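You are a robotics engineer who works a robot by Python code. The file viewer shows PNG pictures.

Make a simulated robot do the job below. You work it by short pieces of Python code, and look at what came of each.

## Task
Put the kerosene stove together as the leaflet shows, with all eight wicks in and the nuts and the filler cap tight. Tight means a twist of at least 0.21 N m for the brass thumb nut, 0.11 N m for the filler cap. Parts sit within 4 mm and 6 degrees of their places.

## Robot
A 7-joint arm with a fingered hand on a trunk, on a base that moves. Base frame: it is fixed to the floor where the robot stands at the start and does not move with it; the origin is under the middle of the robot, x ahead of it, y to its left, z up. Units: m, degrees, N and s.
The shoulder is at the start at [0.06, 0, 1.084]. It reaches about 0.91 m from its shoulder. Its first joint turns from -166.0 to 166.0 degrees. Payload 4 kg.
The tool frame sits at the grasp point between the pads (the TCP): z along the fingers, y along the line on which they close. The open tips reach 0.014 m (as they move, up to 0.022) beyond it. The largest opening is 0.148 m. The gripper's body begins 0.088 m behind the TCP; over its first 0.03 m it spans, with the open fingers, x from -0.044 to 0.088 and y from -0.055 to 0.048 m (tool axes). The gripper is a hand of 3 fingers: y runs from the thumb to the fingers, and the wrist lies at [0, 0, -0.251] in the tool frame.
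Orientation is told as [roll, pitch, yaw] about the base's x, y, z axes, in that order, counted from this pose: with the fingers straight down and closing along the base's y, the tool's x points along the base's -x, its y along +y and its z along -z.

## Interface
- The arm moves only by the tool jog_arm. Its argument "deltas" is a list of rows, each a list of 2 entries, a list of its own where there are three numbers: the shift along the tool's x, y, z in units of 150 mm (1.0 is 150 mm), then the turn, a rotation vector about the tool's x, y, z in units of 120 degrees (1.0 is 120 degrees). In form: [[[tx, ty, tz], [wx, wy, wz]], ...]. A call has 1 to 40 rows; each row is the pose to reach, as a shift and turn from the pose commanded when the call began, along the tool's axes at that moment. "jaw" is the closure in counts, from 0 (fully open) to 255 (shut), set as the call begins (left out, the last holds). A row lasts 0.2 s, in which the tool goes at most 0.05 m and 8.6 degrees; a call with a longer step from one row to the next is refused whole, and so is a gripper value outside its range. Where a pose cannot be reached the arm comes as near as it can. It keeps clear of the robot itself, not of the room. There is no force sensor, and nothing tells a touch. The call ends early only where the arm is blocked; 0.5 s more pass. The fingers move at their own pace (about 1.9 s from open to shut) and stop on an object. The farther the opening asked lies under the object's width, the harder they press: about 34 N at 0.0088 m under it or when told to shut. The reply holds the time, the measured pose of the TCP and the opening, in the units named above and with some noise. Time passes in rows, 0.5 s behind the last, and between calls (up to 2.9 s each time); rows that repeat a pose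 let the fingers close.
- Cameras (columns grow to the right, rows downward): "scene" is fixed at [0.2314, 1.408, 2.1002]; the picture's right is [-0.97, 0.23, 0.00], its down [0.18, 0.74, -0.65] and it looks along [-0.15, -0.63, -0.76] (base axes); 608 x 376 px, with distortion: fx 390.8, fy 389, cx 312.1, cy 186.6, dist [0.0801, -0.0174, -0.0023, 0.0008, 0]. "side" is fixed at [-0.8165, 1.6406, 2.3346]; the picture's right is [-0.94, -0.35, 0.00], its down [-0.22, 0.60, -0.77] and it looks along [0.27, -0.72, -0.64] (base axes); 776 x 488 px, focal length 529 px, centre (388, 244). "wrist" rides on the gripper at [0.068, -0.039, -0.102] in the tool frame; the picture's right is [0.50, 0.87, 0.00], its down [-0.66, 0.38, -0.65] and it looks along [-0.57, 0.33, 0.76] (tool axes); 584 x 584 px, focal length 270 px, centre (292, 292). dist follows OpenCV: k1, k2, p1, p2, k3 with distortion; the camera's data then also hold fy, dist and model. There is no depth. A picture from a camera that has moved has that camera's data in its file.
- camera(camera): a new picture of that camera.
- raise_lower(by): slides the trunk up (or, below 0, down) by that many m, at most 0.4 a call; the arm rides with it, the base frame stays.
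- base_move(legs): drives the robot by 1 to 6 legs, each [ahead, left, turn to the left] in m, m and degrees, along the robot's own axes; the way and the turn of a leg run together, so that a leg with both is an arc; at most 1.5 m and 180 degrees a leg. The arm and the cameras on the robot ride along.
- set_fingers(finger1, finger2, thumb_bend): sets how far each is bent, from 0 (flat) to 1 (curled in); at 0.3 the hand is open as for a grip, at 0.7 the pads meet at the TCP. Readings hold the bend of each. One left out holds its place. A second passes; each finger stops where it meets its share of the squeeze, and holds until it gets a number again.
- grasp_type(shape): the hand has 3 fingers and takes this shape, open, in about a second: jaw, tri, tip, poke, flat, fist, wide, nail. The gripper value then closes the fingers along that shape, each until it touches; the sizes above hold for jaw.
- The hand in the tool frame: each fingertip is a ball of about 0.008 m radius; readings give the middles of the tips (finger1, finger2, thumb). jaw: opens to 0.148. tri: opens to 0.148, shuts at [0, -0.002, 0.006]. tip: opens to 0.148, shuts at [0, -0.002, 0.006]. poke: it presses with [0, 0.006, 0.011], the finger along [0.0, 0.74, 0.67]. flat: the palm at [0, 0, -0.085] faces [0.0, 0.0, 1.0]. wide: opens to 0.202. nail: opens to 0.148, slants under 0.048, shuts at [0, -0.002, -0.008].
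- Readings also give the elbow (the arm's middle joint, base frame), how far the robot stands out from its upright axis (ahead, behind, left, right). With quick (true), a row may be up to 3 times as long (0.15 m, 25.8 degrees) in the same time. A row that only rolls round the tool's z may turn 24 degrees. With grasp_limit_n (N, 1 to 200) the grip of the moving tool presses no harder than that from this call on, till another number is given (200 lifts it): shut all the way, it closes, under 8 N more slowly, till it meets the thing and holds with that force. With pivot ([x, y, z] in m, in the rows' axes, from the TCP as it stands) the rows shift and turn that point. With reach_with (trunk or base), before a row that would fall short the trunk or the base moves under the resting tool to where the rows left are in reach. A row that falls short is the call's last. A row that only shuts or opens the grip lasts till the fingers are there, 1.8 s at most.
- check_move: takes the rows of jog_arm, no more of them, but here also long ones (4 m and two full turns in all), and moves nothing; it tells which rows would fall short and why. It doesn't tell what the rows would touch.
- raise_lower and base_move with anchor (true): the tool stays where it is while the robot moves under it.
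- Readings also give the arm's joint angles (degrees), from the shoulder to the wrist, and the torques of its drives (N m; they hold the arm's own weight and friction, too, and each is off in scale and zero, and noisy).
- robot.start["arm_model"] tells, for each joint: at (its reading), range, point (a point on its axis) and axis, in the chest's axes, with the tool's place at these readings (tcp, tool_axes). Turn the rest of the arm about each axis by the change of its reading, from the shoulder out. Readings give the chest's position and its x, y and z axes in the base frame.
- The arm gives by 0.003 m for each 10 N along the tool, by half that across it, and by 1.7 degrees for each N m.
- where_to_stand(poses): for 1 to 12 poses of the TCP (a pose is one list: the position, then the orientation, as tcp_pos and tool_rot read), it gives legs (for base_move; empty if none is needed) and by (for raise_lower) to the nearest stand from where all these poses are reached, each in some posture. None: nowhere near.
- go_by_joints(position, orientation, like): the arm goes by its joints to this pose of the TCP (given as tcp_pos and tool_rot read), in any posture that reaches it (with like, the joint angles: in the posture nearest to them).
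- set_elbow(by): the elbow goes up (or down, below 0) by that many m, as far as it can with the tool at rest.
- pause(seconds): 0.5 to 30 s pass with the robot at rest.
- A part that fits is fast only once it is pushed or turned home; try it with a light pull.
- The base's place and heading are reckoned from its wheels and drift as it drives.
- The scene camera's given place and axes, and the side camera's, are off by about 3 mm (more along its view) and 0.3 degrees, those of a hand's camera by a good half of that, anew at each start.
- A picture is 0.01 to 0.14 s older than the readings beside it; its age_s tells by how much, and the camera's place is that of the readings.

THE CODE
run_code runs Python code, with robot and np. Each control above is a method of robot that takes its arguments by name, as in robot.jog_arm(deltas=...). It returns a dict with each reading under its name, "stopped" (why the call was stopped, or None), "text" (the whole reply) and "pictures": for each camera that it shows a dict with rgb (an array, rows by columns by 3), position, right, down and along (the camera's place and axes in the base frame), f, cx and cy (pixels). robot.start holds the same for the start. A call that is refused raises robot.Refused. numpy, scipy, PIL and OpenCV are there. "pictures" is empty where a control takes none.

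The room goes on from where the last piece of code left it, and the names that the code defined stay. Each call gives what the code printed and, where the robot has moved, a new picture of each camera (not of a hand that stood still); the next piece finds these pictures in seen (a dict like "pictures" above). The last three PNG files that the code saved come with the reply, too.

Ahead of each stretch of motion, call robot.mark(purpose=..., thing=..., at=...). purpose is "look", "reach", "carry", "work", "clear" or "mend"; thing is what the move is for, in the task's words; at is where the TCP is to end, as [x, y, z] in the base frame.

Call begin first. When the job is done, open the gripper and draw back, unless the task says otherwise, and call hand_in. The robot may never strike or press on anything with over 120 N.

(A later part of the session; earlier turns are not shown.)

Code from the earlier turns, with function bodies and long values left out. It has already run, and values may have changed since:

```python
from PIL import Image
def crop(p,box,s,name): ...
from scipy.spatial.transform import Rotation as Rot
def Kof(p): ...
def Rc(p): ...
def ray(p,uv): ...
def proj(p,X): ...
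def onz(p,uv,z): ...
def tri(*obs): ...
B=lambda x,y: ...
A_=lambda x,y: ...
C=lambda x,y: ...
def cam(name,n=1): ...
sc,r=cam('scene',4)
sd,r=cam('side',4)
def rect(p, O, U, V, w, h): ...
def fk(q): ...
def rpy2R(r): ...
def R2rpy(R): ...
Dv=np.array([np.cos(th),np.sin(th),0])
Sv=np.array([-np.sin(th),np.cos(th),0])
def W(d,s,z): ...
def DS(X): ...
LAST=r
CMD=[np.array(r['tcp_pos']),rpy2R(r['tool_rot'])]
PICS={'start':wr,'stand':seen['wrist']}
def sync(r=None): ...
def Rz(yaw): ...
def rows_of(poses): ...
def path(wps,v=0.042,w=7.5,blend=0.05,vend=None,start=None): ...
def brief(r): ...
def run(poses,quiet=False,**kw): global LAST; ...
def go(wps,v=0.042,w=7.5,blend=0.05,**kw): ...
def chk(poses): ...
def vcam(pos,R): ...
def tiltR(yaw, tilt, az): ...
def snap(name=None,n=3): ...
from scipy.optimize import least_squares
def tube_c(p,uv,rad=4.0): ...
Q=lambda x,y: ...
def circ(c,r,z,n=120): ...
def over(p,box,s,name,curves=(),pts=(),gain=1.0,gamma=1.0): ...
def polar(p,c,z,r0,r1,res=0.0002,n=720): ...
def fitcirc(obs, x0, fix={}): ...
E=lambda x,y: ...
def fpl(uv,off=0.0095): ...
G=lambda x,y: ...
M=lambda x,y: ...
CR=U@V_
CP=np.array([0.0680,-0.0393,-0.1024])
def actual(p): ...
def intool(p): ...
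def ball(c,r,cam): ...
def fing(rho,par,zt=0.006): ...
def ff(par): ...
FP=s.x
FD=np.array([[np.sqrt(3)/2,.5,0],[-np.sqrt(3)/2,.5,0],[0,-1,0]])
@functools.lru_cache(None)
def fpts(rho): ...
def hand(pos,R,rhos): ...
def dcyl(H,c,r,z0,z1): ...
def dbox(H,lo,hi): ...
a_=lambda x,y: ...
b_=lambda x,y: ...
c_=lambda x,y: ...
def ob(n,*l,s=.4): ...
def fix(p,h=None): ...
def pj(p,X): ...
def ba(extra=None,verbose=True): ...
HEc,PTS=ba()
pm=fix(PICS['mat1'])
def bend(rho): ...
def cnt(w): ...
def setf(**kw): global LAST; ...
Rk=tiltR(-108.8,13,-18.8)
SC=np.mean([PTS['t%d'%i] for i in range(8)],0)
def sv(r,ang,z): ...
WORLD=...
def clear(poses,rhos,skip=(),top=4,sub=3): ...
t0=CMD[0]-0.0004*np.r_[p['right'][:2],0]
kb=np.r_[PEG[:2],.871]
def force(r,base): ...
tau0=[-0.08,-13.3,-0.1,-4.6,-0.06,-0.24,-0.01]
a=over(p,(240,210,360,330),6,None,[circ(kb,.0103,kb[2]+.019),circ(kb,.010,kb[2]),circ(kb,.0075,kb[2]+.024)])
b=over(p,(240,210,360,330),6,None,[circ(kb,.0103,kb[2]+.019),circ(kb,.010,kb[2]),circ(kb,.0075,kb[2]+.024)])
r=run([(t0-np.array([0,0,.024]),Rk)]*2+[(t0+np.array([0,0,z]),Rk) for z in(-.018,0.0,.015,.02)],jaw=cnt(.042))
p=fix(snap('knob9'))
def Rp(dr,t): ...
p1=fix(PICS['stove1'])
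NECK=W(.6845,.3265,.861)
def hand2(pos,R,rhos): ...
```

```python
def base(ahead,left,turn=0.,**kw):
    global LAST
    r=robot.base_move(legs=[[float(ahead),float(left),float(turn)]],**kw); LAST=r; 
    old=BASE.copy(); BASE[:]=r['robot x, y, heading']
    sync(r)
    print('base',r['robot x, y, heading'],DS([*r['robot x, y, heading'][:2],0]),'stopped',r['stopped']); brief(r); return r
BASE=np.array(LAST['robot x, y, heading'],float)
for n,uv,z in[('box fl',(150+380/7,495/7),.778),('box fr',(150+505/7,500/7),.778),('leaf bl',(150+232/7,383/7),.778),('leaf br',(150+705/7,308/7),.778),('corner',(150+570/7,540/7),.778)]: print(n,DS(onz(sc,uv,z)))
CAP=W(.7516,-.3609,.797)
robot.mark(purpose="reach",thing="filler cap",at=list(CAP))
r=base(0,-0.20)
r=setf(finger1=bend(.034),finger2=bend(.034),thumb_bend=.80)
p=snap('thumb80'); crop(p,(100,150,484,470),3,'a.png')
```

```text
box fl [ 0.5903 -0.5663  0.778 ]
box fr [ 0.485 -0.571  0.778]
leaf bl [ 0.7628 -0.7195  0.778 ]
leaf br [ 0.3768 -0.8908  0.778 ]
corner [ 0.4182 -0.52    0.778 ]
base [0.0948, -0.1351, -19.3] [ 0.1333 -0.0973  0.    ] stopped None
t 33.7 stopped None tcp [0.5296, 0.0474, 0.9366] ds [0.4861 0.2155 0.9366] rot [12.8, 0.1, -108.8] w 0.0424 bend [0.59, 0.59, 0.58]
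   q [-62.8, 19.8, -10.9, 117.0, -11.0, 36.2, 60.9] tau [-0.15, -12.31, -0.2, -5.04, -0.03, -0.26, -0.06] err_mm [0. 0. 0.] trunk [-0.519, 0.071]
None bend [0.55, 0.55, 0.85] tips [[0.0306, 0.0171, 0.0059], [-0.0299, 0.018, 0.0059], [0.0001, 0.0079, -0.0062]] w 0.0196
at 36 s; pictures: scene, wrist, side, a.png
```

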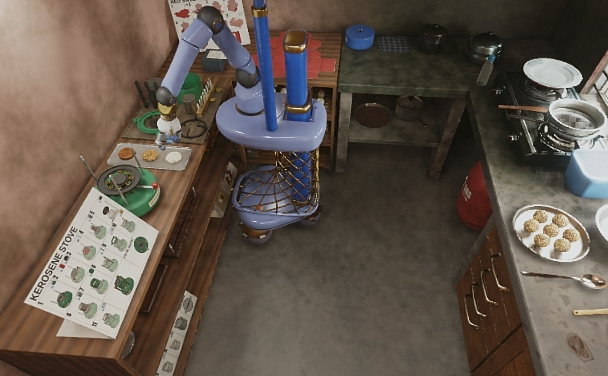

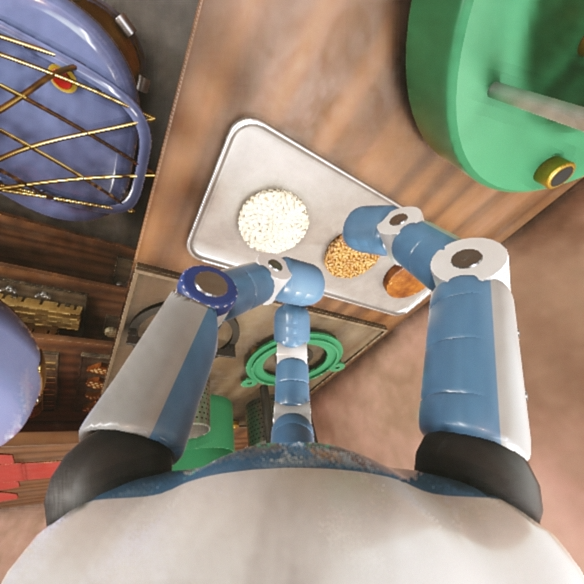

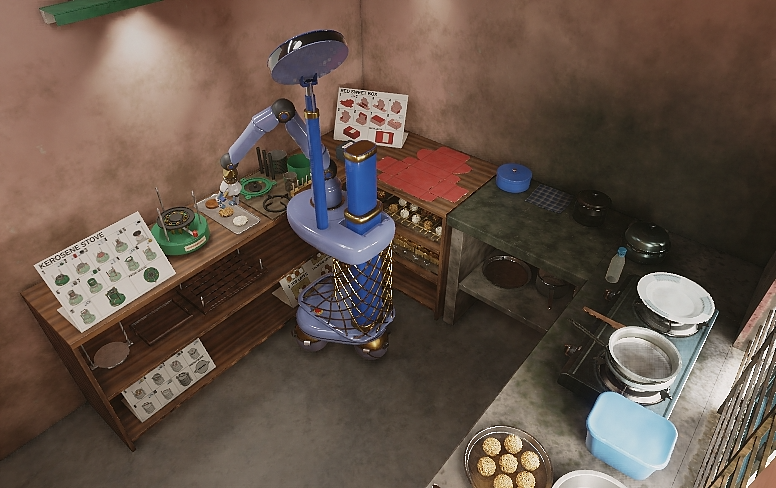

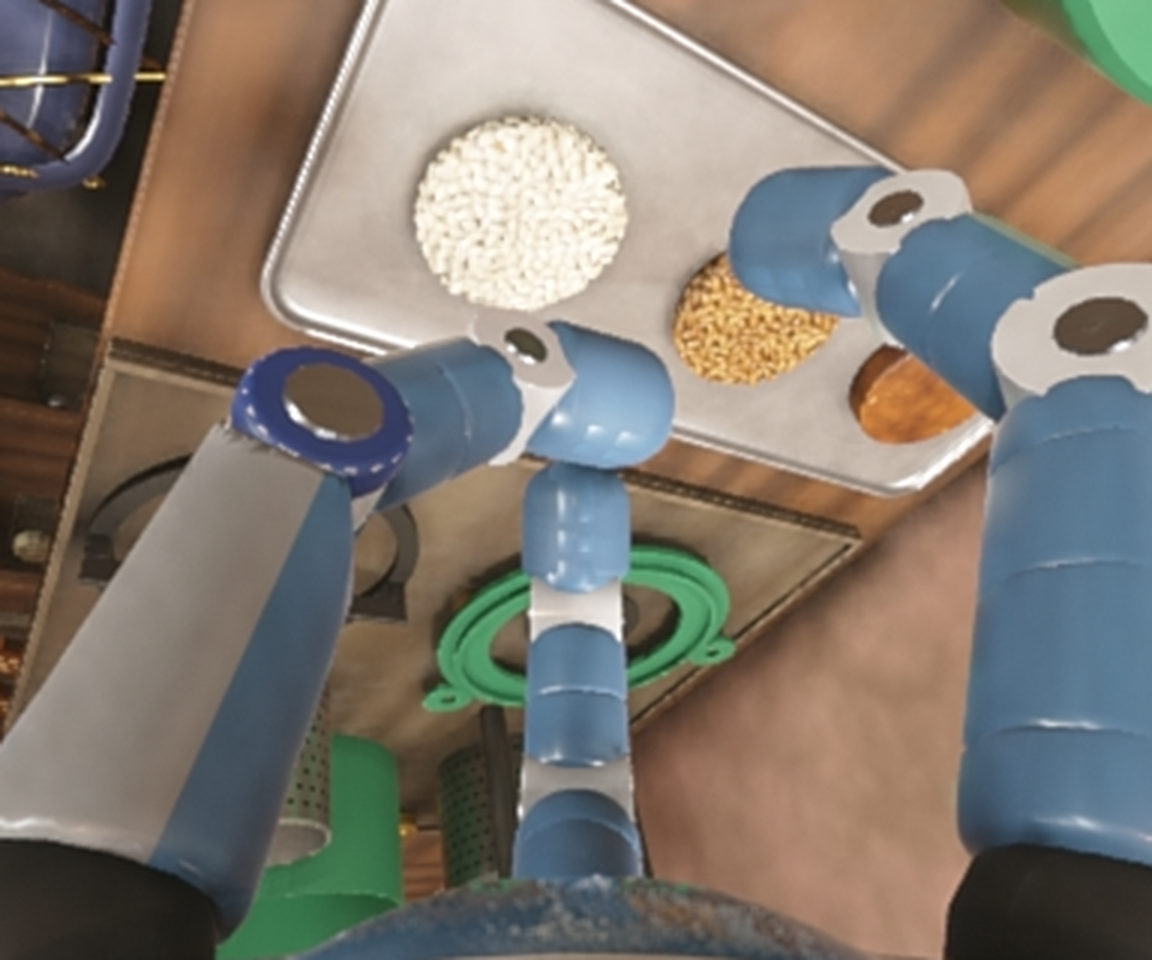

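```python
Mx=Rot.from_rotvec(HEc[3:]).as_matrix()@CR
tc=dict(position=CP+HEc[:3],right=Mx[0],down=Mx[1],along=Mx[2],f=270.,cx=292.,cy=292.)
def tpl(uv,off=0.0095):
    o,v=ray(tc,uv); t=(off-o[0])/v[0]; X=o+t*v; return np.array([-X[1],X[2]])
def angs(j): d=np.diff(j,axis=0); a=np.degrees(np.arctan2(d[:,0],d[:,1])); return np.r_[a[0],-np.diff(a)],np.linalg.norm(d,axis=1)
b0=np.array(FP[:2])
for nm,m,d,t in[('open',(77,255),(91,186),(.082,.006)),('.603',(132,260),(220,241.5),(.026,.006)),('.69',(181,271),(255,257),(.0098,.0056)),('.80',(211.3,284),(275.3,265),(-.0079,-.0062))]:
    for off in (.0095,.011):
        j=np.array([b0,tpl(m,off),tpl(d,off),t]); print(nm,j[1:].round(4).tolist(),*angs(j))
print('f1',fpl(G(836,573)),fpl(G(1064,688)),fpl((488,186)),fpl((511,255)))
crop(PICS['thumb80'],(500,130,584,214),10,'a.png')
```

```text
open [[0.0652, -0.0482], [0.077, -0.019], [0.082, 0.006]] [33.9636 11.9502 10.6802] [0.0561 0.0315 0.0255]
open [[0.0645, -0.0497], [0.076, -0.0213], [0.082, 0.006]] [34.2036 12.1902  9.5274] [0.0545 0.0306 0.0279]
.603 [[0.0551, -0.0428], [0.0362, -0.0169], [0.026, 0.006]] [ 22.3209  58.4576 -12.158 ] [0.0561 0.0322 0.025 ]
.603 [[0.0547, -0.0445], [0.0362, -0.0192], [0.026, 0.006]] [ 22.5355  58.6722 -13.9887] [0.0545 0.0313 0.0272]
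.69 [[0.0432, -0.0396], [0.0223, -0.0164], [0.0098, 0.0056]] [  9.6364  51.6044 -12.2754] [0.056  0.0312 0.0253]
.69 [[0.0431, -0.0413], [0.0228, -0.0187], [0.0098, 0.0056]] [  9.8136  51.7817 -13.8543] [0.0543 0.0303 0.0276]
.80 [[0.0341, -0.0399], [0.0137, -0.0155], [-0.0079, -0.0062]] [ 0.2447 40.0654 26.9496] [0.0549 0.0318 0.0235]
.80 [[0.0342, -0.0416], [0.0144, -0.0178], [-0.0079, -0.0062]] [ 0.391  40.2117 22.6595] [0.0532 0.0309 0.0251]
f1 [ 0.0408 -0.0112] [ 0.0522 -0.0416] [ 0.0759 -0.0166] [ 0.0652 -0.0479]
at 36 s; pictures: a.png
```

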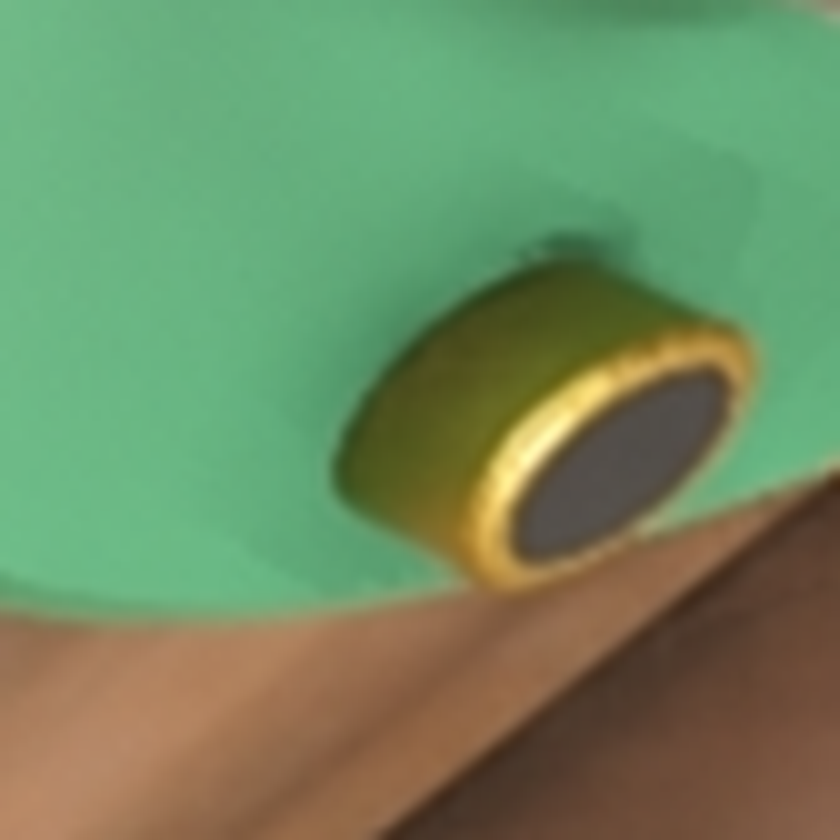

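```python
def ff(par):
    a=fing(.082,par);b=fing(.0261,par)
    return np.r_[a[1]-[.0652,-.0479],a[2]-[.0759,-.0166],b[1]-[.0522,-.0416],b[2]-[.0408,-.0112],0.2*(par[0]-.035),0.2*(par[1]+.095)]*1000
s=least_squares(ff,FP,x_scale=[.01]*5+[1],diff_step=1e-3);FP=s.x;print(FP,s.fun); fpts.cache_clear()
TH=np.array([[-.0079,.0341,-.0399,.0137,-.0155,-.0062],[.0098,.0432,-.0396,.0223,-.0164,.0056],[.026,.0551,-.0428,.0362,-.0169,.006],[.05,.064,-.047,.055,-.018,.006],[.082,.0652,-.0482,.077,-.019,.006]])
def tpts(rho):
    v=[np.interp(rho,TH[:,0],TH[:,k]) for k in range(1,6)]; j=np.array([FP[:2],v[:2],v[2:4],[rho,v[4]]])
    return np.vstack([np.linspace(j[i],j[i+1],n,endpoint=(i==2)) for i,n in enumerate((12,8,7))])
def hand(pos,R,rhos):
    if np.isscalar(rhos): rhos=[rhos]*3
    out=[]
    for k,(u,rho) in enumerate(zip(FD,rhos)):
        q=fpts(round(rho,4)) if k<2 else tpts(rho); X=q[:,:1]*u+q[:,1:]*np.array([0,0,1.]); out.append(np.c_[X,np.r_[np.full(12,.0115),np.full(8,.0105),np.linspace(.0105,.0085,7)]])
    a=np.linspace(0,2*np.pi,24,endpoint=False)
    for z in(-.098,-.115,-.13): out.append(np.c_[.04*np.cos(a),.04*np.sin(a),np.full(24,z),np.full(24,.01)])
    out.append([[.071,-.041,-.108,.018],[.055,-.032,-.125,.012]]); out.append([[0,0,z,r] for z,r in[(-.15,.04),(-.18,.035),(-.21,.04),(-.251,.05)]])
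    H=np.vstack(out); return np.c_[H[:,:3]@R.T+pos,H[:,3]]
WORLD['box']=(W(.54,-.63,0),.085,.78,.88)
TC=52; PIN=np.array([0,.013,.006])
Rcap=Rp(-128,TC); GC=CAP-Rcap@PIN
H=hand(GC,Rcap,[.033,.033,.008]); print({k:round(dcyl(H,*WORLD[k]),4) for k in('outer','green','box')},(H[:,2]-H[:,3]).min(),dbox(H,[.41,-.403,.78],[.82,-.397,.794]))
Rm=Rp(-70,25)
ps_=path([(W(.53,.12,1.0),Rp(-15,8)),(W(.66,-.15,1.04),Rm),(GC+W(0,-.01,.16),Rp(-120,45)),(GC+W(-.01,-.012,.08),Rcap)],blend=.08); print(len(ps_)); clear(ps_,[.034,.034,0]); chk(ps_)
chk([(GC,Rcap)])
print(proj(vcam(*ps_[-1]),[CAP]))
```

```text
[ 0.0381 -0.0954  0.0552  0.0328  0.023   0.5818] [-0.0911  0.6811  0.3702  0.2762  0.5191 -0.5391  0.4728 -0.1485  0.6263 -0.0737]
{'outer': np.float64(0.0091), 'green': np.float64(0.0221), 'box': np.float64(0.0561)} 0.7857419623625412 -0.0054941573274932135
22
clear [('green', np.float64(0.0226)), ('outer', np.float64(0.0232)), ('wall', np.float64(0.0292)), ('sp3', np.float64(0.0587))]
every row is in reach
fingertips at the last pose, as now bent (base frame): [[0.596, -0.62, 0.873], [0.562, -0.568, 0.873], [0.576, -0.595, 0.888]]
every row is in reach
fingertips at the last pose, as now bent (base frame): [[0.609, -0.612, 0.793], [0.575, -0.56, 0.793], [0.589, -0.587, 0.808]]
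[[369.5739 256.1092]]
at 36 s; pictures: scene, wrist, side
```

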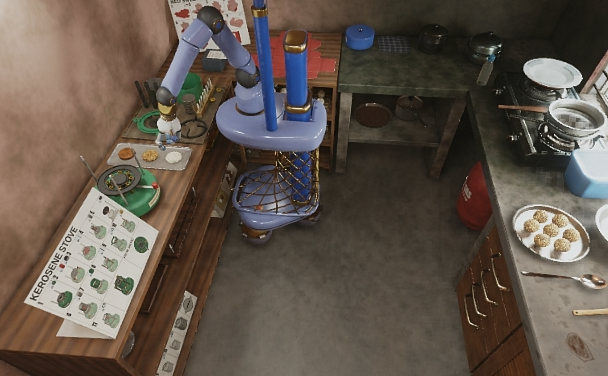

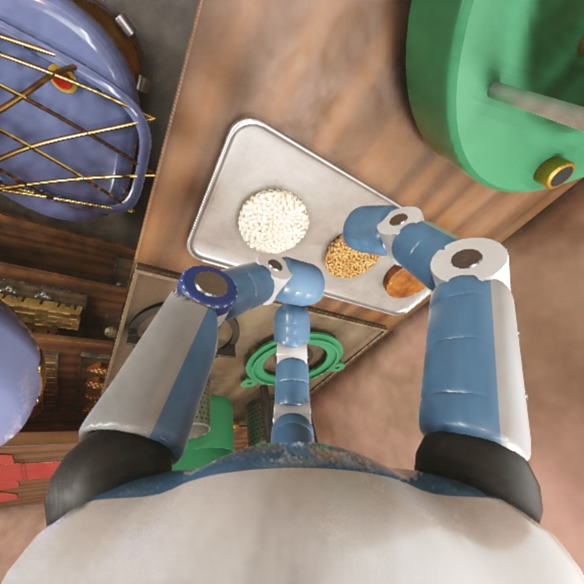

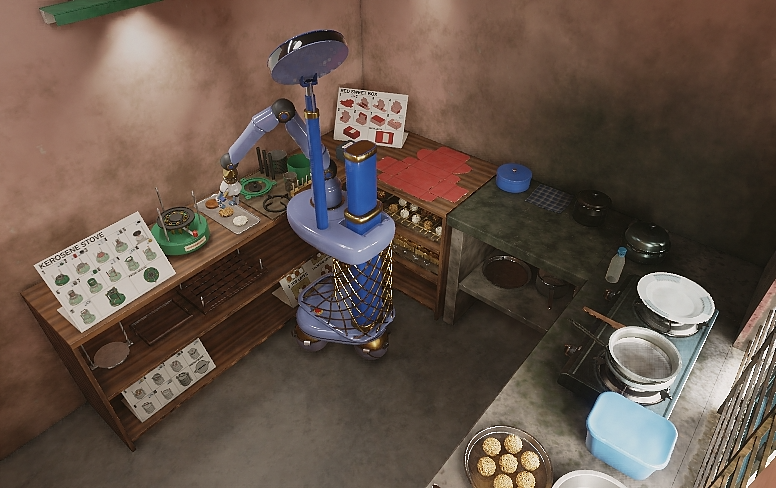

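```python
print('wall',DS(onz(pm,M(600,940),.78)),DS(onz(pm,M(150,938),.78)),DS(onz(fix(PICS['stove1']),Q(300,925),.78)),DS(onz(fix(PICS['stove1']),Q(1000,1010),.78)))
pre=GC-Rcap[:,2]*.06+np.array([0,0,.025])
ps_=path([(W(.53,.12,1.0),Rp(-15,8)),(W(.65,-.15,1.04),Rm),(pre+W(0,.01,.11),Rp(-120,45)),(pre,Rcap)],blend=.08); clear(ps_,[.034,.034,0]); print(proj(vcam(*ps_[-1]),[CAP]))
r=run(ps_)
p=fix(snap('cap1'))
over(p,(200,120,420,340),5,'a.png',[circ(CAP,.015,.787),circ(CAP,.015,.801)],gamma=.6)
```

```text
wall [ 0.8394 -0.1813  0.78  ] [ 0.8381 -0.5032  0.78  ] [0.8478 0.2315 0.78  ] [0.8459 0.6911 0.78  ]
clear [('green', np.float64(0.0277)), ('outer', np.float64(0.0527)), ('wall', np.float64(0.0567)), ('sp3', np.float64(0.0611))]
[[330.1052 227.2585]]
t 40.7 stopped None tcp [0.5566, -0.6085, 0.8733] ds [ 0.723  -0.3967  0.8733] rot [-51.9, -0.1, 123.5] w 0.0231 bend [0.55, 0.55, 0.84]
   q [37.4, 68.6, -21.6, 57.8, 71.2, 85.0, 51.9] tau [-0.42, -21.63, -1.37, -4.98, 0.61, 0.36, -0.05] err_mm [-1.8 -0.5  0.4] trunk [-0.519, 0.071]
at 41 s; pictures: scene, wrist, side, a.png
```

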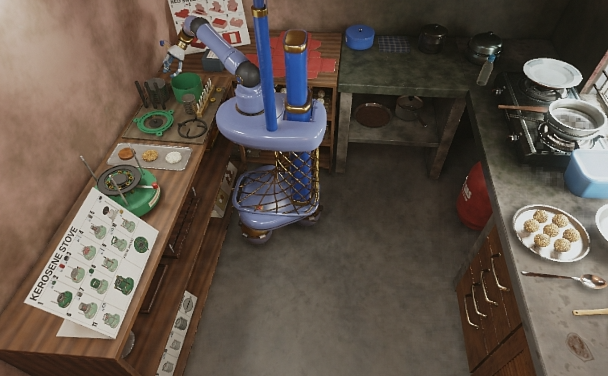

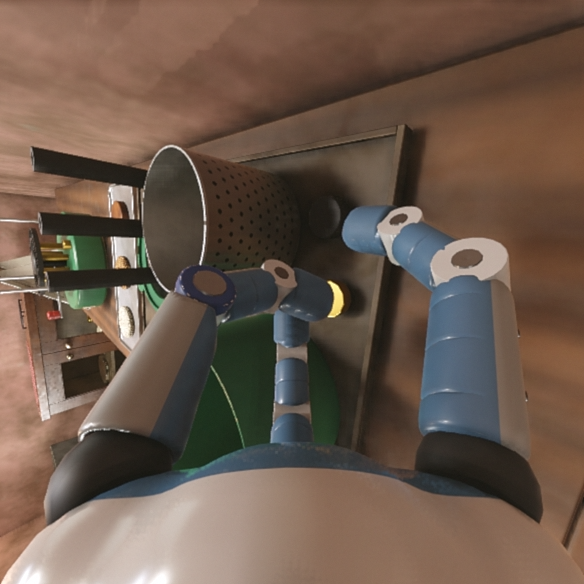

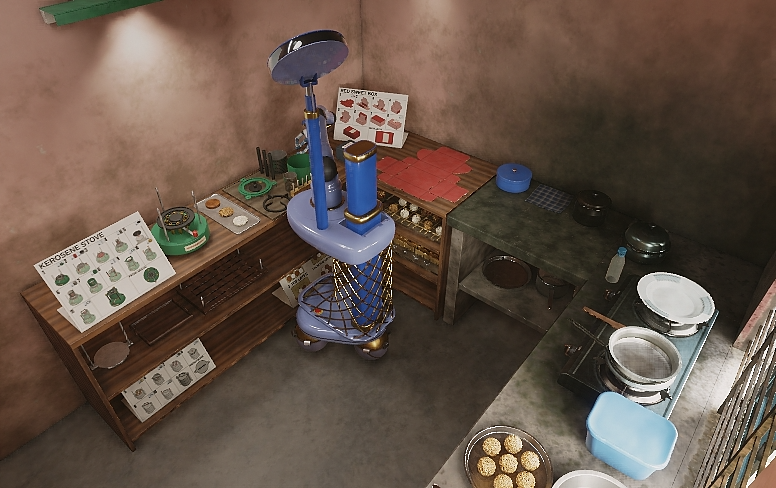

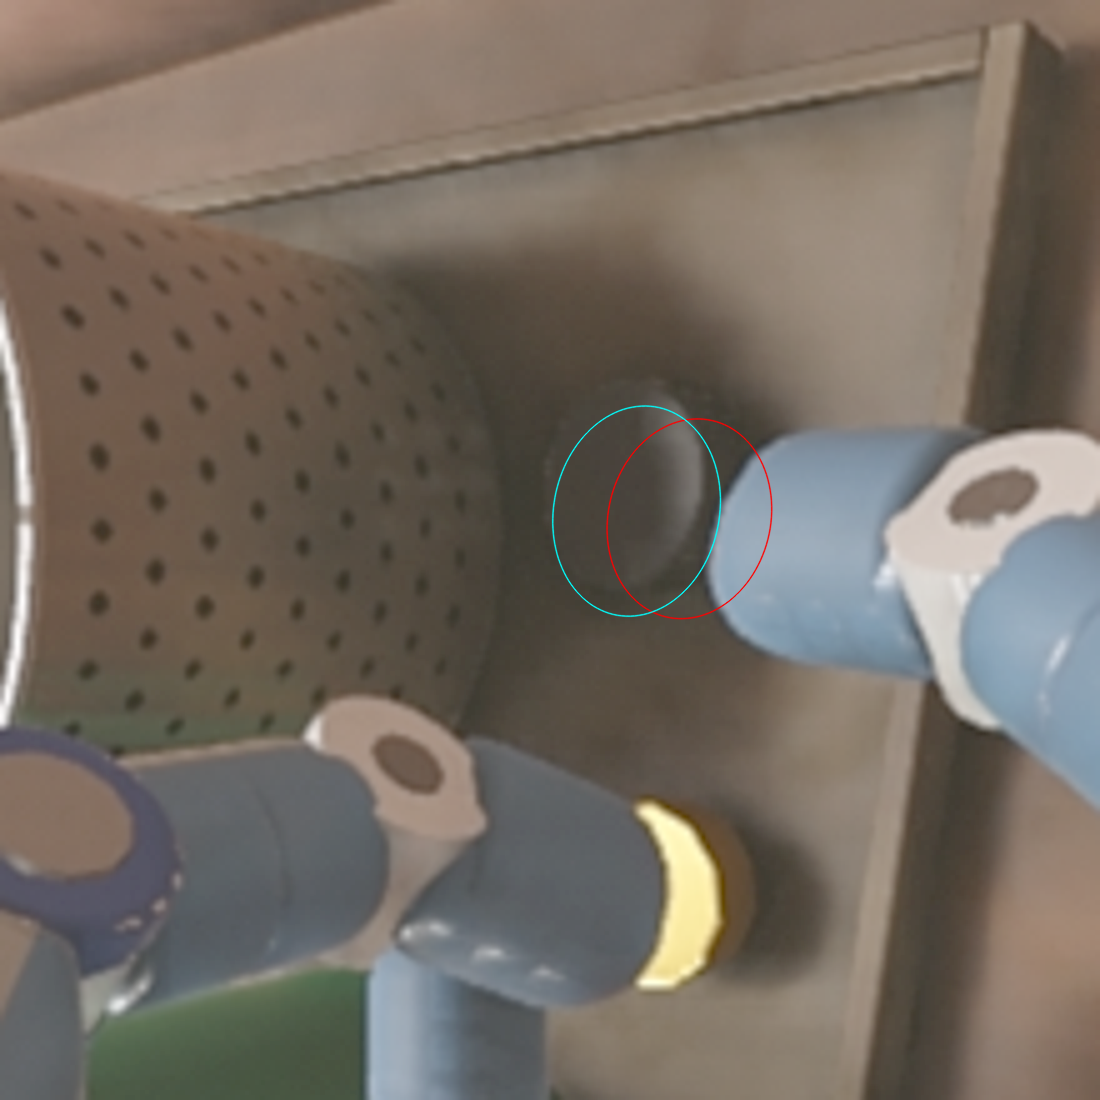

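```python
def enh(p,box,s,lo=None,hi=None):
    im=p['rgbf'] if 'rgbf' in p else p['rgb'].astype(np.float32)
    sub=im[box[1]:box[3],box[0]:box[2]]; lo=np.percentile(sub,1) if lo is None else lo; hi=np.percentile(sub,75) if hi is None else hi
    d=dict(p); d['rgb']=np.clip((im-lo)/(hi-lo)*255,0,255).astype(np.uint8); return d
def cam(name,n=1):
    ims=[]
    for i in range(n):
        r=robot.camera(camera=name); p=r['pictures'][name]; ims.append(p['rgb'].astype(np.float32))
    p=dict(p); p['rgbf']=np.mean(ims,0); p['rgb']=np.clip(p['rgbf']+.5,0,255).astype(np.uint8); return p,r
p=fix(snap('cap1',n=10))
over(enh(p,(295,185,360,250),16),(295,185,360,250),16,'a.png')
over(enh(pm,(190,270,225,305),16,hi=110),(190,270,225,305),24,'b.png')
h_=lambda x,y:(200+x/5,120+y/5)
for z in(.793,): print('rim',DS(onz(p,h_(985,30),z)),DS(onz(p,h_(1027,22),z)),DS(onz(p,h_(843,1050),z)),DS(onz(p,h_(866,1050),z)))
print('floor corner',DS(onz(p,h_(982,72),.787)),'outer bottom',DS(onz(p,h_(1060,50),.78)),'old corner',DS(onz(pm,M(269,921),.793)))
x,e=fitcirc([(p,[h_(640,800),h_(690,828),h_(718,880),h_(718,925),h_(690,975),h_(650,990)])],[*W(.69,-.37,0)[:2],.016,.8],{3:.8,2:.0165}); print('nut3',DS([x[0],x[1],x[3]]),e)
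x,e=fitcirc([(pm,[b_(140,73),b_(78,135),b_(180,267),b_(240,205),b_(110,230),b_(205,110)])],[*PTS['n1'][:2],.016,.8],{3:.8}); print('nut1',DS([x[0],x[1],x[3]]),x[2],e)
```

```text
rim [ 0.8106 -0.4014  0.793 ] [ 0.8105 -0.4065  0.793 ] [ 0.6783 -0.4007  0.793 ] [ 0.6793 -0.4042  0.793 ]
floor corner [ 0.8081 -0.399   0.787 ] outer bottom [ 0.8115 -0.4057  0.78  ] old corner [ 0.8086 -0.4074  0.793 ]
nut3 [ 0.6945 -0.3653  0.8   ] [-1.4 -0.3  0.6  0.5 -0.2 -1.4]
nut1 [ 0.4426 -0.3657  0.8   ] 0.014686374488038816 [-0.1 -0.3 -0.3 -0.1  0.5  0.3]
at 41 s; pictures: a.png, b.png
```

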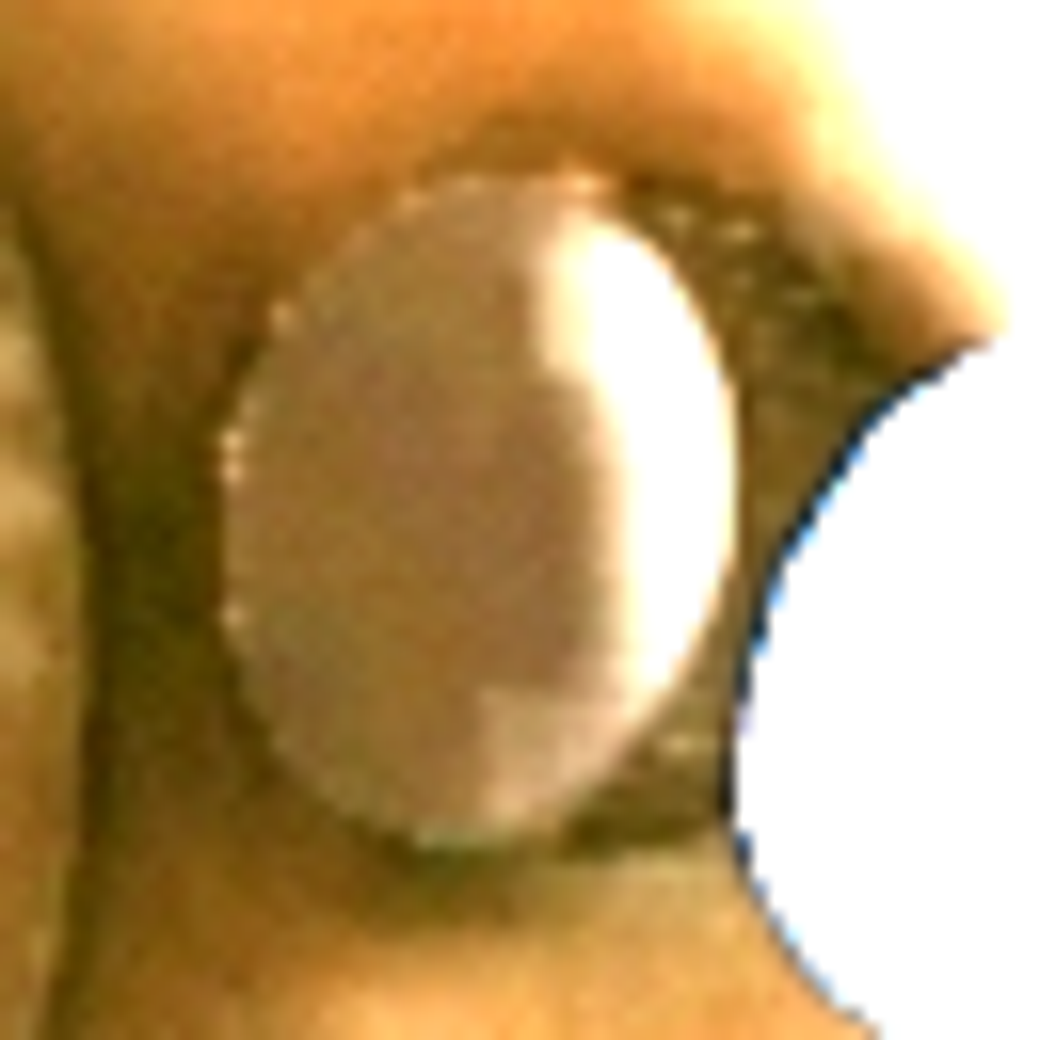

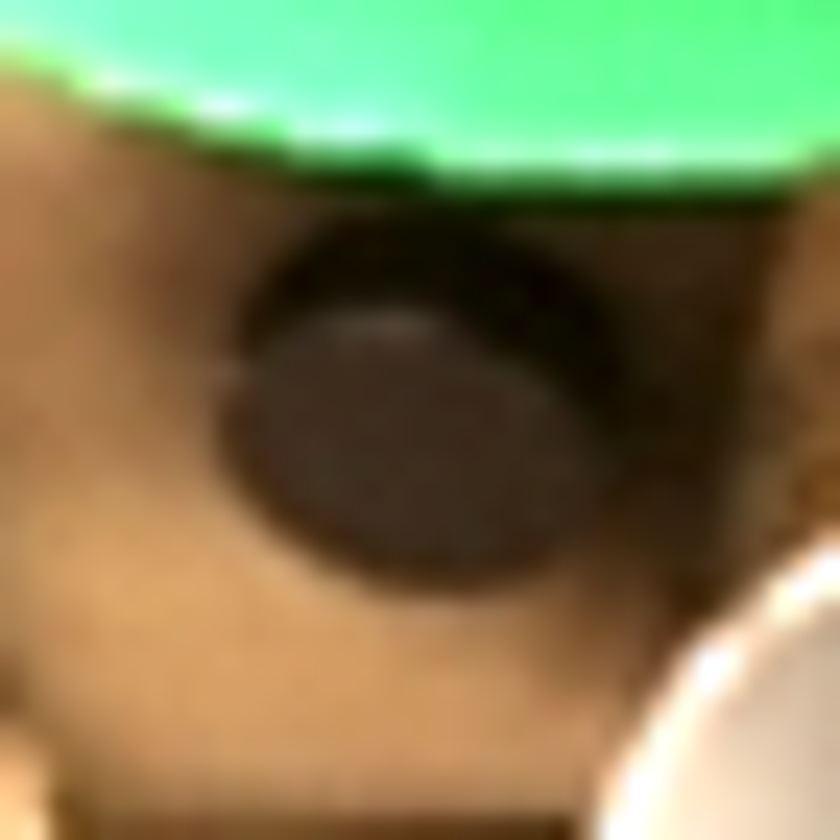

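```python
k_=lambda x,y:(295+x/16,185+y/16); m_=lambda x,y:(190+x/24,270+y/24)
top1=[k_(500,175),k_(737,470),k_(450,848),k_(225,520),k_(630,215),k_(662,690),k_(290,770),k_(285,310)]
topm=[m_(380,308),m_(218,430),m_(440,595),m_(607,480),m_(520,355),m_(290,540)]
for z in(.800,.802,.804,.806):
    x,e=fitcirc([(p,top1)],[*CAP[:2],.015,z],{3:z}); x2,e2=fitcirc([(pm,topm)],[*CAP[:2],.015,z],{3:z})
    print(z,DS([x[0],x[1],z]),round(x[2],4),e,'|',DS([x2[0],x2[1],z]),round(x2[2],4))
x,e=fitcirc([(p,top1)],[*CAP[:2],.015,.803],{3:.803}); CAP=np.array([x[0],x[1],.803]); x2,_=fitcirc([(pm,topm)],[*CAP[:2],.015,.803],{3:.803})
a=over(enh(p,(295,185,360,250),16,hi=75),(295,185,360,250),12,None,[circ(CAP,x[2],.803),circ(CAP,x[2],.787)])
b=over(enh(pm,(190,270,225,305),16,hi=110),(190,270,225,305),22.3,None,[circ(x2,x[2],.803),circ(x2,x[2],.787)])
Image.fromarray(np.hstack([a,b[:780]])).save('a.png')
x,e=fitcirc([(p,[h_(640,800),h_(690,828),h_(718,880),h_(718,925),h_(690,975),h_(650,990)])],[*W(.69,-.37,0)[:2],.016,.8],{3:.8,2:.0148}); N3=np.array([x[0],x[1],.8]); print('nut3',DS(N3),e)
x,e=fitcirc([(p,[(176,146),(204,215),(150,170),(143,215),(160,290),(196,175)])],[*W(.743,-.273,0)[:2],.055,.885],{3:.885}); print('outer',DS([x[0],x[1],x[3]]),x[2],e)
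x,e=fitcirc([(p,[h_(385,275),h_(470,370),h_(503,500),h_(490,640),h_(462,720)])],[*W(.743,-.273,0)[:2],.055,.787],{3:.787}); print('outer bottom',DS([x[0],x[1],x[3]]),x[2],e)
for t in(42,47,52):
  for dr in(-95,-105,-115,-125,-135,-145):
    R=Rp(dr,t); g=CAP+np.array([0,0,-.005])-R@PIN; H=hand(g,R,[.031,.031,.006])
    print(t,dr,[round(1000*v,1) for v in (dcyl(H,N3,.015,.787,.8),dbox(H,[.41,-.406,.78],[.82,-.401,.794]),dcyl(H,*WORLD['outer']),dcyl(H,*WORLD['green']),(0.838-DS(H[:,:3])[:,0]-H[:,3]).min(),(H[:,2]-H[:,3]).min()-.787)],round(np.linalg.norm(g-R[:,2]*.251-W(.193,-.097,1.084)),3))
```

```text
0.8 [ 0.7556 -0.3574  0.8   ] 0.0148 [ 0.1  0.   0.5 -0.5  0.2 -0.6  0.3  0. ] | [ 0.7546 -0.3592  0.8   ] 0.0148
0.802 [ 0.7554 -0.3589  0.802 ] 0.0146 [ 0.1  0.   0.5 -0.5  0.2 -0.6  0.3  0. ] | [ 0.7529 -0.3584  0.802 ] 0.0147
0.804 [ 0.7552 -0.3604  0.804 ] 0.0145 [ 0.1  0.   0.5 -0.5  0.2 -0.6  0.3  0. ] | [ 0.7512 -0.3576  0.804 ] 0.0146
0.806 [ 0.755  -0.3619  0.806 ] 0.0143 [ 0.1  0.   0.5 -0.5  0.2 -0.6  0.3  0. ] | [ 0.7495 -0.3568  0.806 ] 0.0145
nut3 [ 0.6949 -0.3675  0.8   ] [-0.1 -0.2  0.1  0.1 -0.  -0.2]
outer [ 0.74   -0.2879  0.885 ] 0.04977897324597681 [ 2.1 -1.4  0.2 -1.8  1.4 -0.4]
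outer bottom [ 0.7427 -0.2691  0.787 ] 0.055144953605147214 [-0.1  0.1  0.1 -0.3  0.2]
42 -95 [np.float64(-2.9), np.float64(9.5), np.float64(11.2), np.float64(52.3), np.float64(-2.9), np.float64(0.8)] 0.699
42 -105 [np.float64(-5.3), np.float64(5.6), np.float64(11.9), np.float64(45.7), np.float64(5.5), np.float64(0.8)] 0.674
42 -115 [np.float64(-4.9), np.float64(2.4), np.float64(12.8), np.float64(36.2), np.float64(15.6), np.float64(0.8)] 0.647
42 -125 [np.float64(-2.1), np.float64(0.6), np.float64(9.1), np.float64(28.1), np.float64(27.3), np.float64(0.8)] 0.62
42 -135 [np.float64(2.3), np.float64(-0.3), np.float64(4.9), np.float64(21.7), np.float64(40.0), np.float64(0.8)] 0.592
42 -145 [np.float64(8.3), np.float64(-0.8), np.float64(1.3), np.float64(14.2), np.float64(53.6), np.float64(0.8)] 0.564
47 -95 [np.float64(-3.7), np.float64(7.1), np.float64(12.5), np.float64(52.6), np.float64(-2.0), np.float64(0.7)] 0.71
47 -105 [np.float64(-6.8), np.float64(3.6), np.float64(13.2), np.float64(46.2), np.float64(8.1), np.float64(0.7)] 0.683
47 -115 [np.float64(-6.5), np.float64(0.8), np.float64(13.4), np.float64(36.6), np.float64(20.0), np.float64(0.7)] 0.654
47 -125 [np.float64(-4.2), np.float64(-1.2), np.float64(8.9), np.float64(28.0), np.float64(33.2), np.float64(0.7)] 0.624
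47 -135 [np.float64(0.0), np.float64(-1.7), np.float64(4.8), np.float64(21.0), np.float64(47.4), np.float64(0.7)] 0.593
47 -145 [np.float64(5.9), np.float64(-2.2), np.float64(1.3), np.float64(12.0), np.float64(60.2), np.float64(0.7)] 0.563
52 -95 [np.float64(-4.2), np.float64(4.4), np.float64(13.9), np.float64(52.7), np.float64(-1.1), np.float64(0.5)] 0.721
52 -105 [np.float64(-8.0), np.float64(1.4), np.float64(14.5), np.float64(46.6), np.float64(10.7), np.float64(0.5)] 0.692
52 -115 [np.float64(-7.8), np.float64(-0.9), np.float64(13.2), np.float64(36.9), np.float64(24.3), np.float64(0.5)] 0.661
52 -125 [np.float64(-6.1), np.float64(-2.9), np.float64(8.8), np.float64(27.9), np.float64(39.0), np.float64(0.5)] 0.629
52 -135 [np.float64(-2.6), np.float64(-3.2), np.float64(4.7), np.float64(20.4), np.float64(54.5), np.float64(0.5)] 0.595
52 -145 [np.float64(3.2), np.float64(-3.7), np.float64(1.2), np.float64(10.3), np.float64(60.0), np.float64(0.5)] 0.562
at 41 s; pictures: a.png
```

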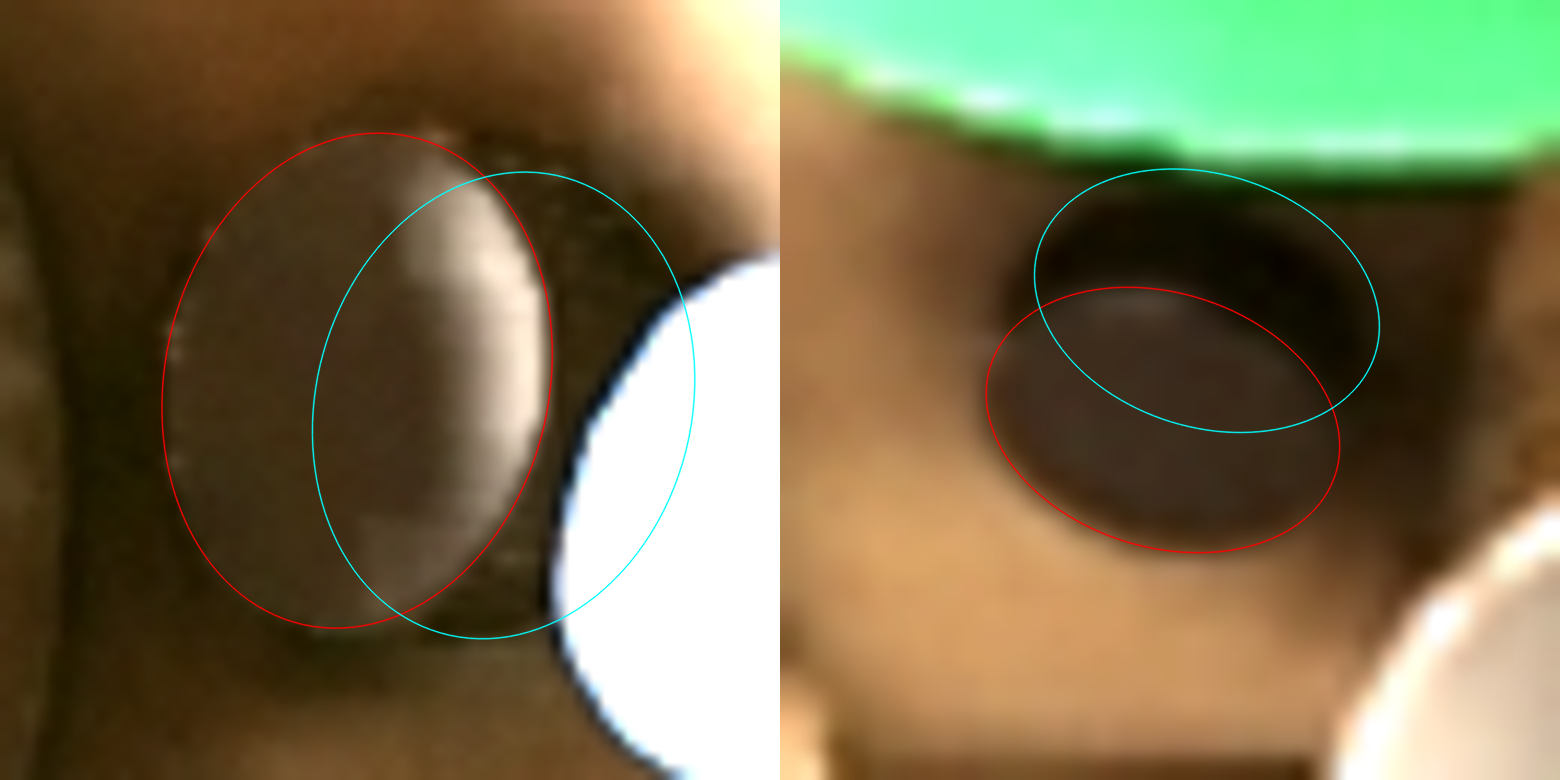

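```python
x,e=fitcirc([(p,top1)],[*CAP[:2],.015,.801],{3:.8008}); CAP=np.array([x[0],x[1],.8008]); print(DS(CAP))
WORLD['outer']=(W(.7427,-.2695,0),.0555,.787,.895)
for t in(32,36,40):
  for dr in(-120,-126,-132,-138):
    R=Rp(dr,t); g=CAP+np.array([0,0,-.0042])-R@PIN; H=hand(g,R,[.0305,.0305,.002])
    print(t,dr,[float(round(1000*v,1)) for v in (dcyl(H,N3,.015,.787,.8),dbox(H,[.41,-.406,.78],[.82,-.401,.794]),dcyl(H,*WORLD['outer']),dcyl(H,*WORLD['green']),dcyl(H[54:81],CAP,.0147,.787,.8008))],round(np.linalg.norm(g-R[:,2]*.251-W(.193,-.097,1.084)),3))
for dz in(-.002,.012):
 for t in(32,36,40,45,52,58):
    row=[]
    for dr in(-55,-60,-70,-80,-90,-100,-110,-120,-130,-140,-150):
        R=Rp(dr,t); pos=NECK+np.array([0,0,dz])-R@PIN; H=hand(pos,R,[.029,.029,.002])
        c={k:dcyl(H,*WORLD[k]) for k in('plate','rodA','rodC','tank')}; c['wall']=(0.843-DS(H[:,:3])[:,0]-H[:,3]).min()
        k=min(c,key=c.get); row.append('%d:%s%.0f'%(dr,k[0]+k[-1],c[k]*1000))
    print(dz,t,' '.join(row))
```

```text
[ 0.7555 -0.358   0.8008]
32 -120 [-0.3, 4.5, 8.7, 31.3, -0.0] 0.625
32 -126 [2.2, 3.4, 10.4, 27.7, -0.0] 0.612
32 -132 [5.3, 2.6, 8.7, 24.6, -0.0] 0.599
32 -138 [8.8, 1.9, 6.4, 22.4, -0.0] 0.586
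36 -120 [-1.6, 3.2, 12.0, 31.3, 0.6] 0.628
36 -126 [0.6, 2.0, 11.1, 27.4, 0.6] 0.613
36 -132 [3.6, 1.3, 8.6, 23.9, 0.6] 0.598
36 -138 [7.0, 0.8, 6.4, 21.4, 0.6] 0.584
40 -120 [-3.0, 1.9, 13.6, 31.4, 1.2] 0.631
40 -126 [-1.0, 0.6, 11.0, 27.1, 1.2] 0.615
40 -132 [1.7, -0.0, 8.6, 23.3, 1.2] 0.599
40 -138 [5.2, -0.4, 6.3, 20.4, 1.2] 0.583
-0.002 32 -55:pe-8 -60:pe-8 -70:pe-8 -80:pe-7 -90:pe-6 -100:pe-4 -110:pe-1 -120:pe1 -130:pe-6 -140:pe-15 -150:pe-16
-0.002 36 -55:pe-5 -60:pe-5 -70:pe-4 -80:pe-4 -90:pe-3 -100:pe-1 -110:pe1 -120:pe3 -130:pe-3 -140:pe-12 -150:pe-16
-0.002 40 -55:pe-1 -60:pe-2 -70:pe-1 -80:pe-1 -90:pe-0 -100:pe1 -110:pe2 -120:pe4 -130:pe-0 -140:pe-9 -150:pe-17
-0.002 45 -55:pe2 -60:pe2 -70:pe2 -80:pe2 -90:pe3 -100:pe4 -110:pe4 -120:pe5 -130:pe3 -140:pe-6 -150:pe-13
-0.002 52 -55:wl-3 -60:tk6 -70:tk6 -80:tk6 -90:tk6 -100:tk6 -110:tk6 -120:tk6 -130:tk6 -140:pe-0 -150:pe-9
-0.002 58 -55:wl-13 -60:wl3 -70:tk6 -80:tk6 -90:tk6 -100:tk6 -110:tk6 -120:tk6 -130:tk6 -140:pe6 -150:pe-3
0.012 32 -55:pe-5 -60:pe-5 -70:pe-5 -80:pe-4 -90:pe-3 -100:pe-2 -110:pe0 -120:pe-4 -130:pe-11 -140:pe-15 -150:pe-15
0.012 36 -55:pe-3 -60:pe-3 -70:pe-3 -80:pe-2 -90:pe-1 -100:pe0 -110:pe2 -120:pe-3 -130:pe-10 -140:pe-16 -150:pe-16
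0.012 40 -55:pe-1 -60:pe-1 -70:pe-0 -80:pe-0 -90:pe1 -100:pe2 -110:pe3 -120:pe-1 -130:pe-8 -140:pe-15 -150:pe-16
0.012 45 -55:pe2 -60:pe2 -70:pe2 -80:pe3 -90:pe3 -100:pe4 -110:pe5 -120:pe1 -130:pe-6 -140:pe-13 -150:pe-16
0.012 52 -55:wl-3 -60:pe6 -70:pe6 -80:pe6 -90:pe7 -100:pe7 -110:pe7 -120:pe4 -130:pe-2 -140:pe-9 -150:pe-16
0.012 58 -55:wl-13 -60:wl3 -70:pe8 -80:pe8 -90:pe8 -100:pe8 -110:pe9 -120:pe7 -130:pe2 -140:pe-5 -150:pe-11
at 41 s; pictures: none, as the robot has not moved
```

```python
Rcap=Rp(-134,42); GC=CAP+np.array([0,0,-.0042])-Rcap@PIN
robot.mark(purpose="reach",thing="filler cap",at=list(GC))
setf(finger1=bend(.0305),finger2=bend(.0305),thumb_bend=.73)
ps_=path([(GC+np.array([0,0,.045])-Rcap[:,2]*.008,Rcap),(GC+np.array([0,0,.018]),Rcap)],v=.025); clear(ps_,[.0305,.0305,.002])
r=run(ps_)
p=fix(snap('cap2',n=8)); print(DS(p['tcp']-CMD[0]))
def tipballs(p): return [ball(p['tcp']+p['R']@np.array(t),.008,p) for t in p['tips']]
over(enh(p,(260,200,400,360),7,lo=10,hi=110),(260,200,400,360),7,'a.png',[circ(CAP,.0147,.8008),circ(CAP,.0147,.787),circ(N3,.0148,.8)]+tipballs(p))
```

```text
None bend [0.57, 0.57, 0.74] tips [[0.0284, 0.016, 0.0061], [-0.0278, 0.0163, 0.0066], [0.0003, 0.0038, -0.0063]] w 0.0179
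clear [('outer', np.float64(0.0077)), ('green', np.float64(0.0203)), ('wall', np.float64(0.0355)), ('box', np.float64(0.0902))]
t 43.4 stopped None tcp [0.6036, -0.5792, 0.8285] ds [ 0.7581 -0.3538  0.8285] rot [-42.0, 0.0, 117.3] w 0.0185 bend [0.57, 0.57, 0.74]
   q [27.0, 65.9, -23.1, 67.5, 71.9, 68.7, 55.7] tau [-0.35, -21.43, -1.61, -4.93, 0.62, 0.27, -0.05] err_mm [-1.3  0.6  0.7] trunk [-0.519, 0.071]
[-0.0006 -0.0017  0.0006]
at 43 s; pictures: scene, wrist, side, a.png
```

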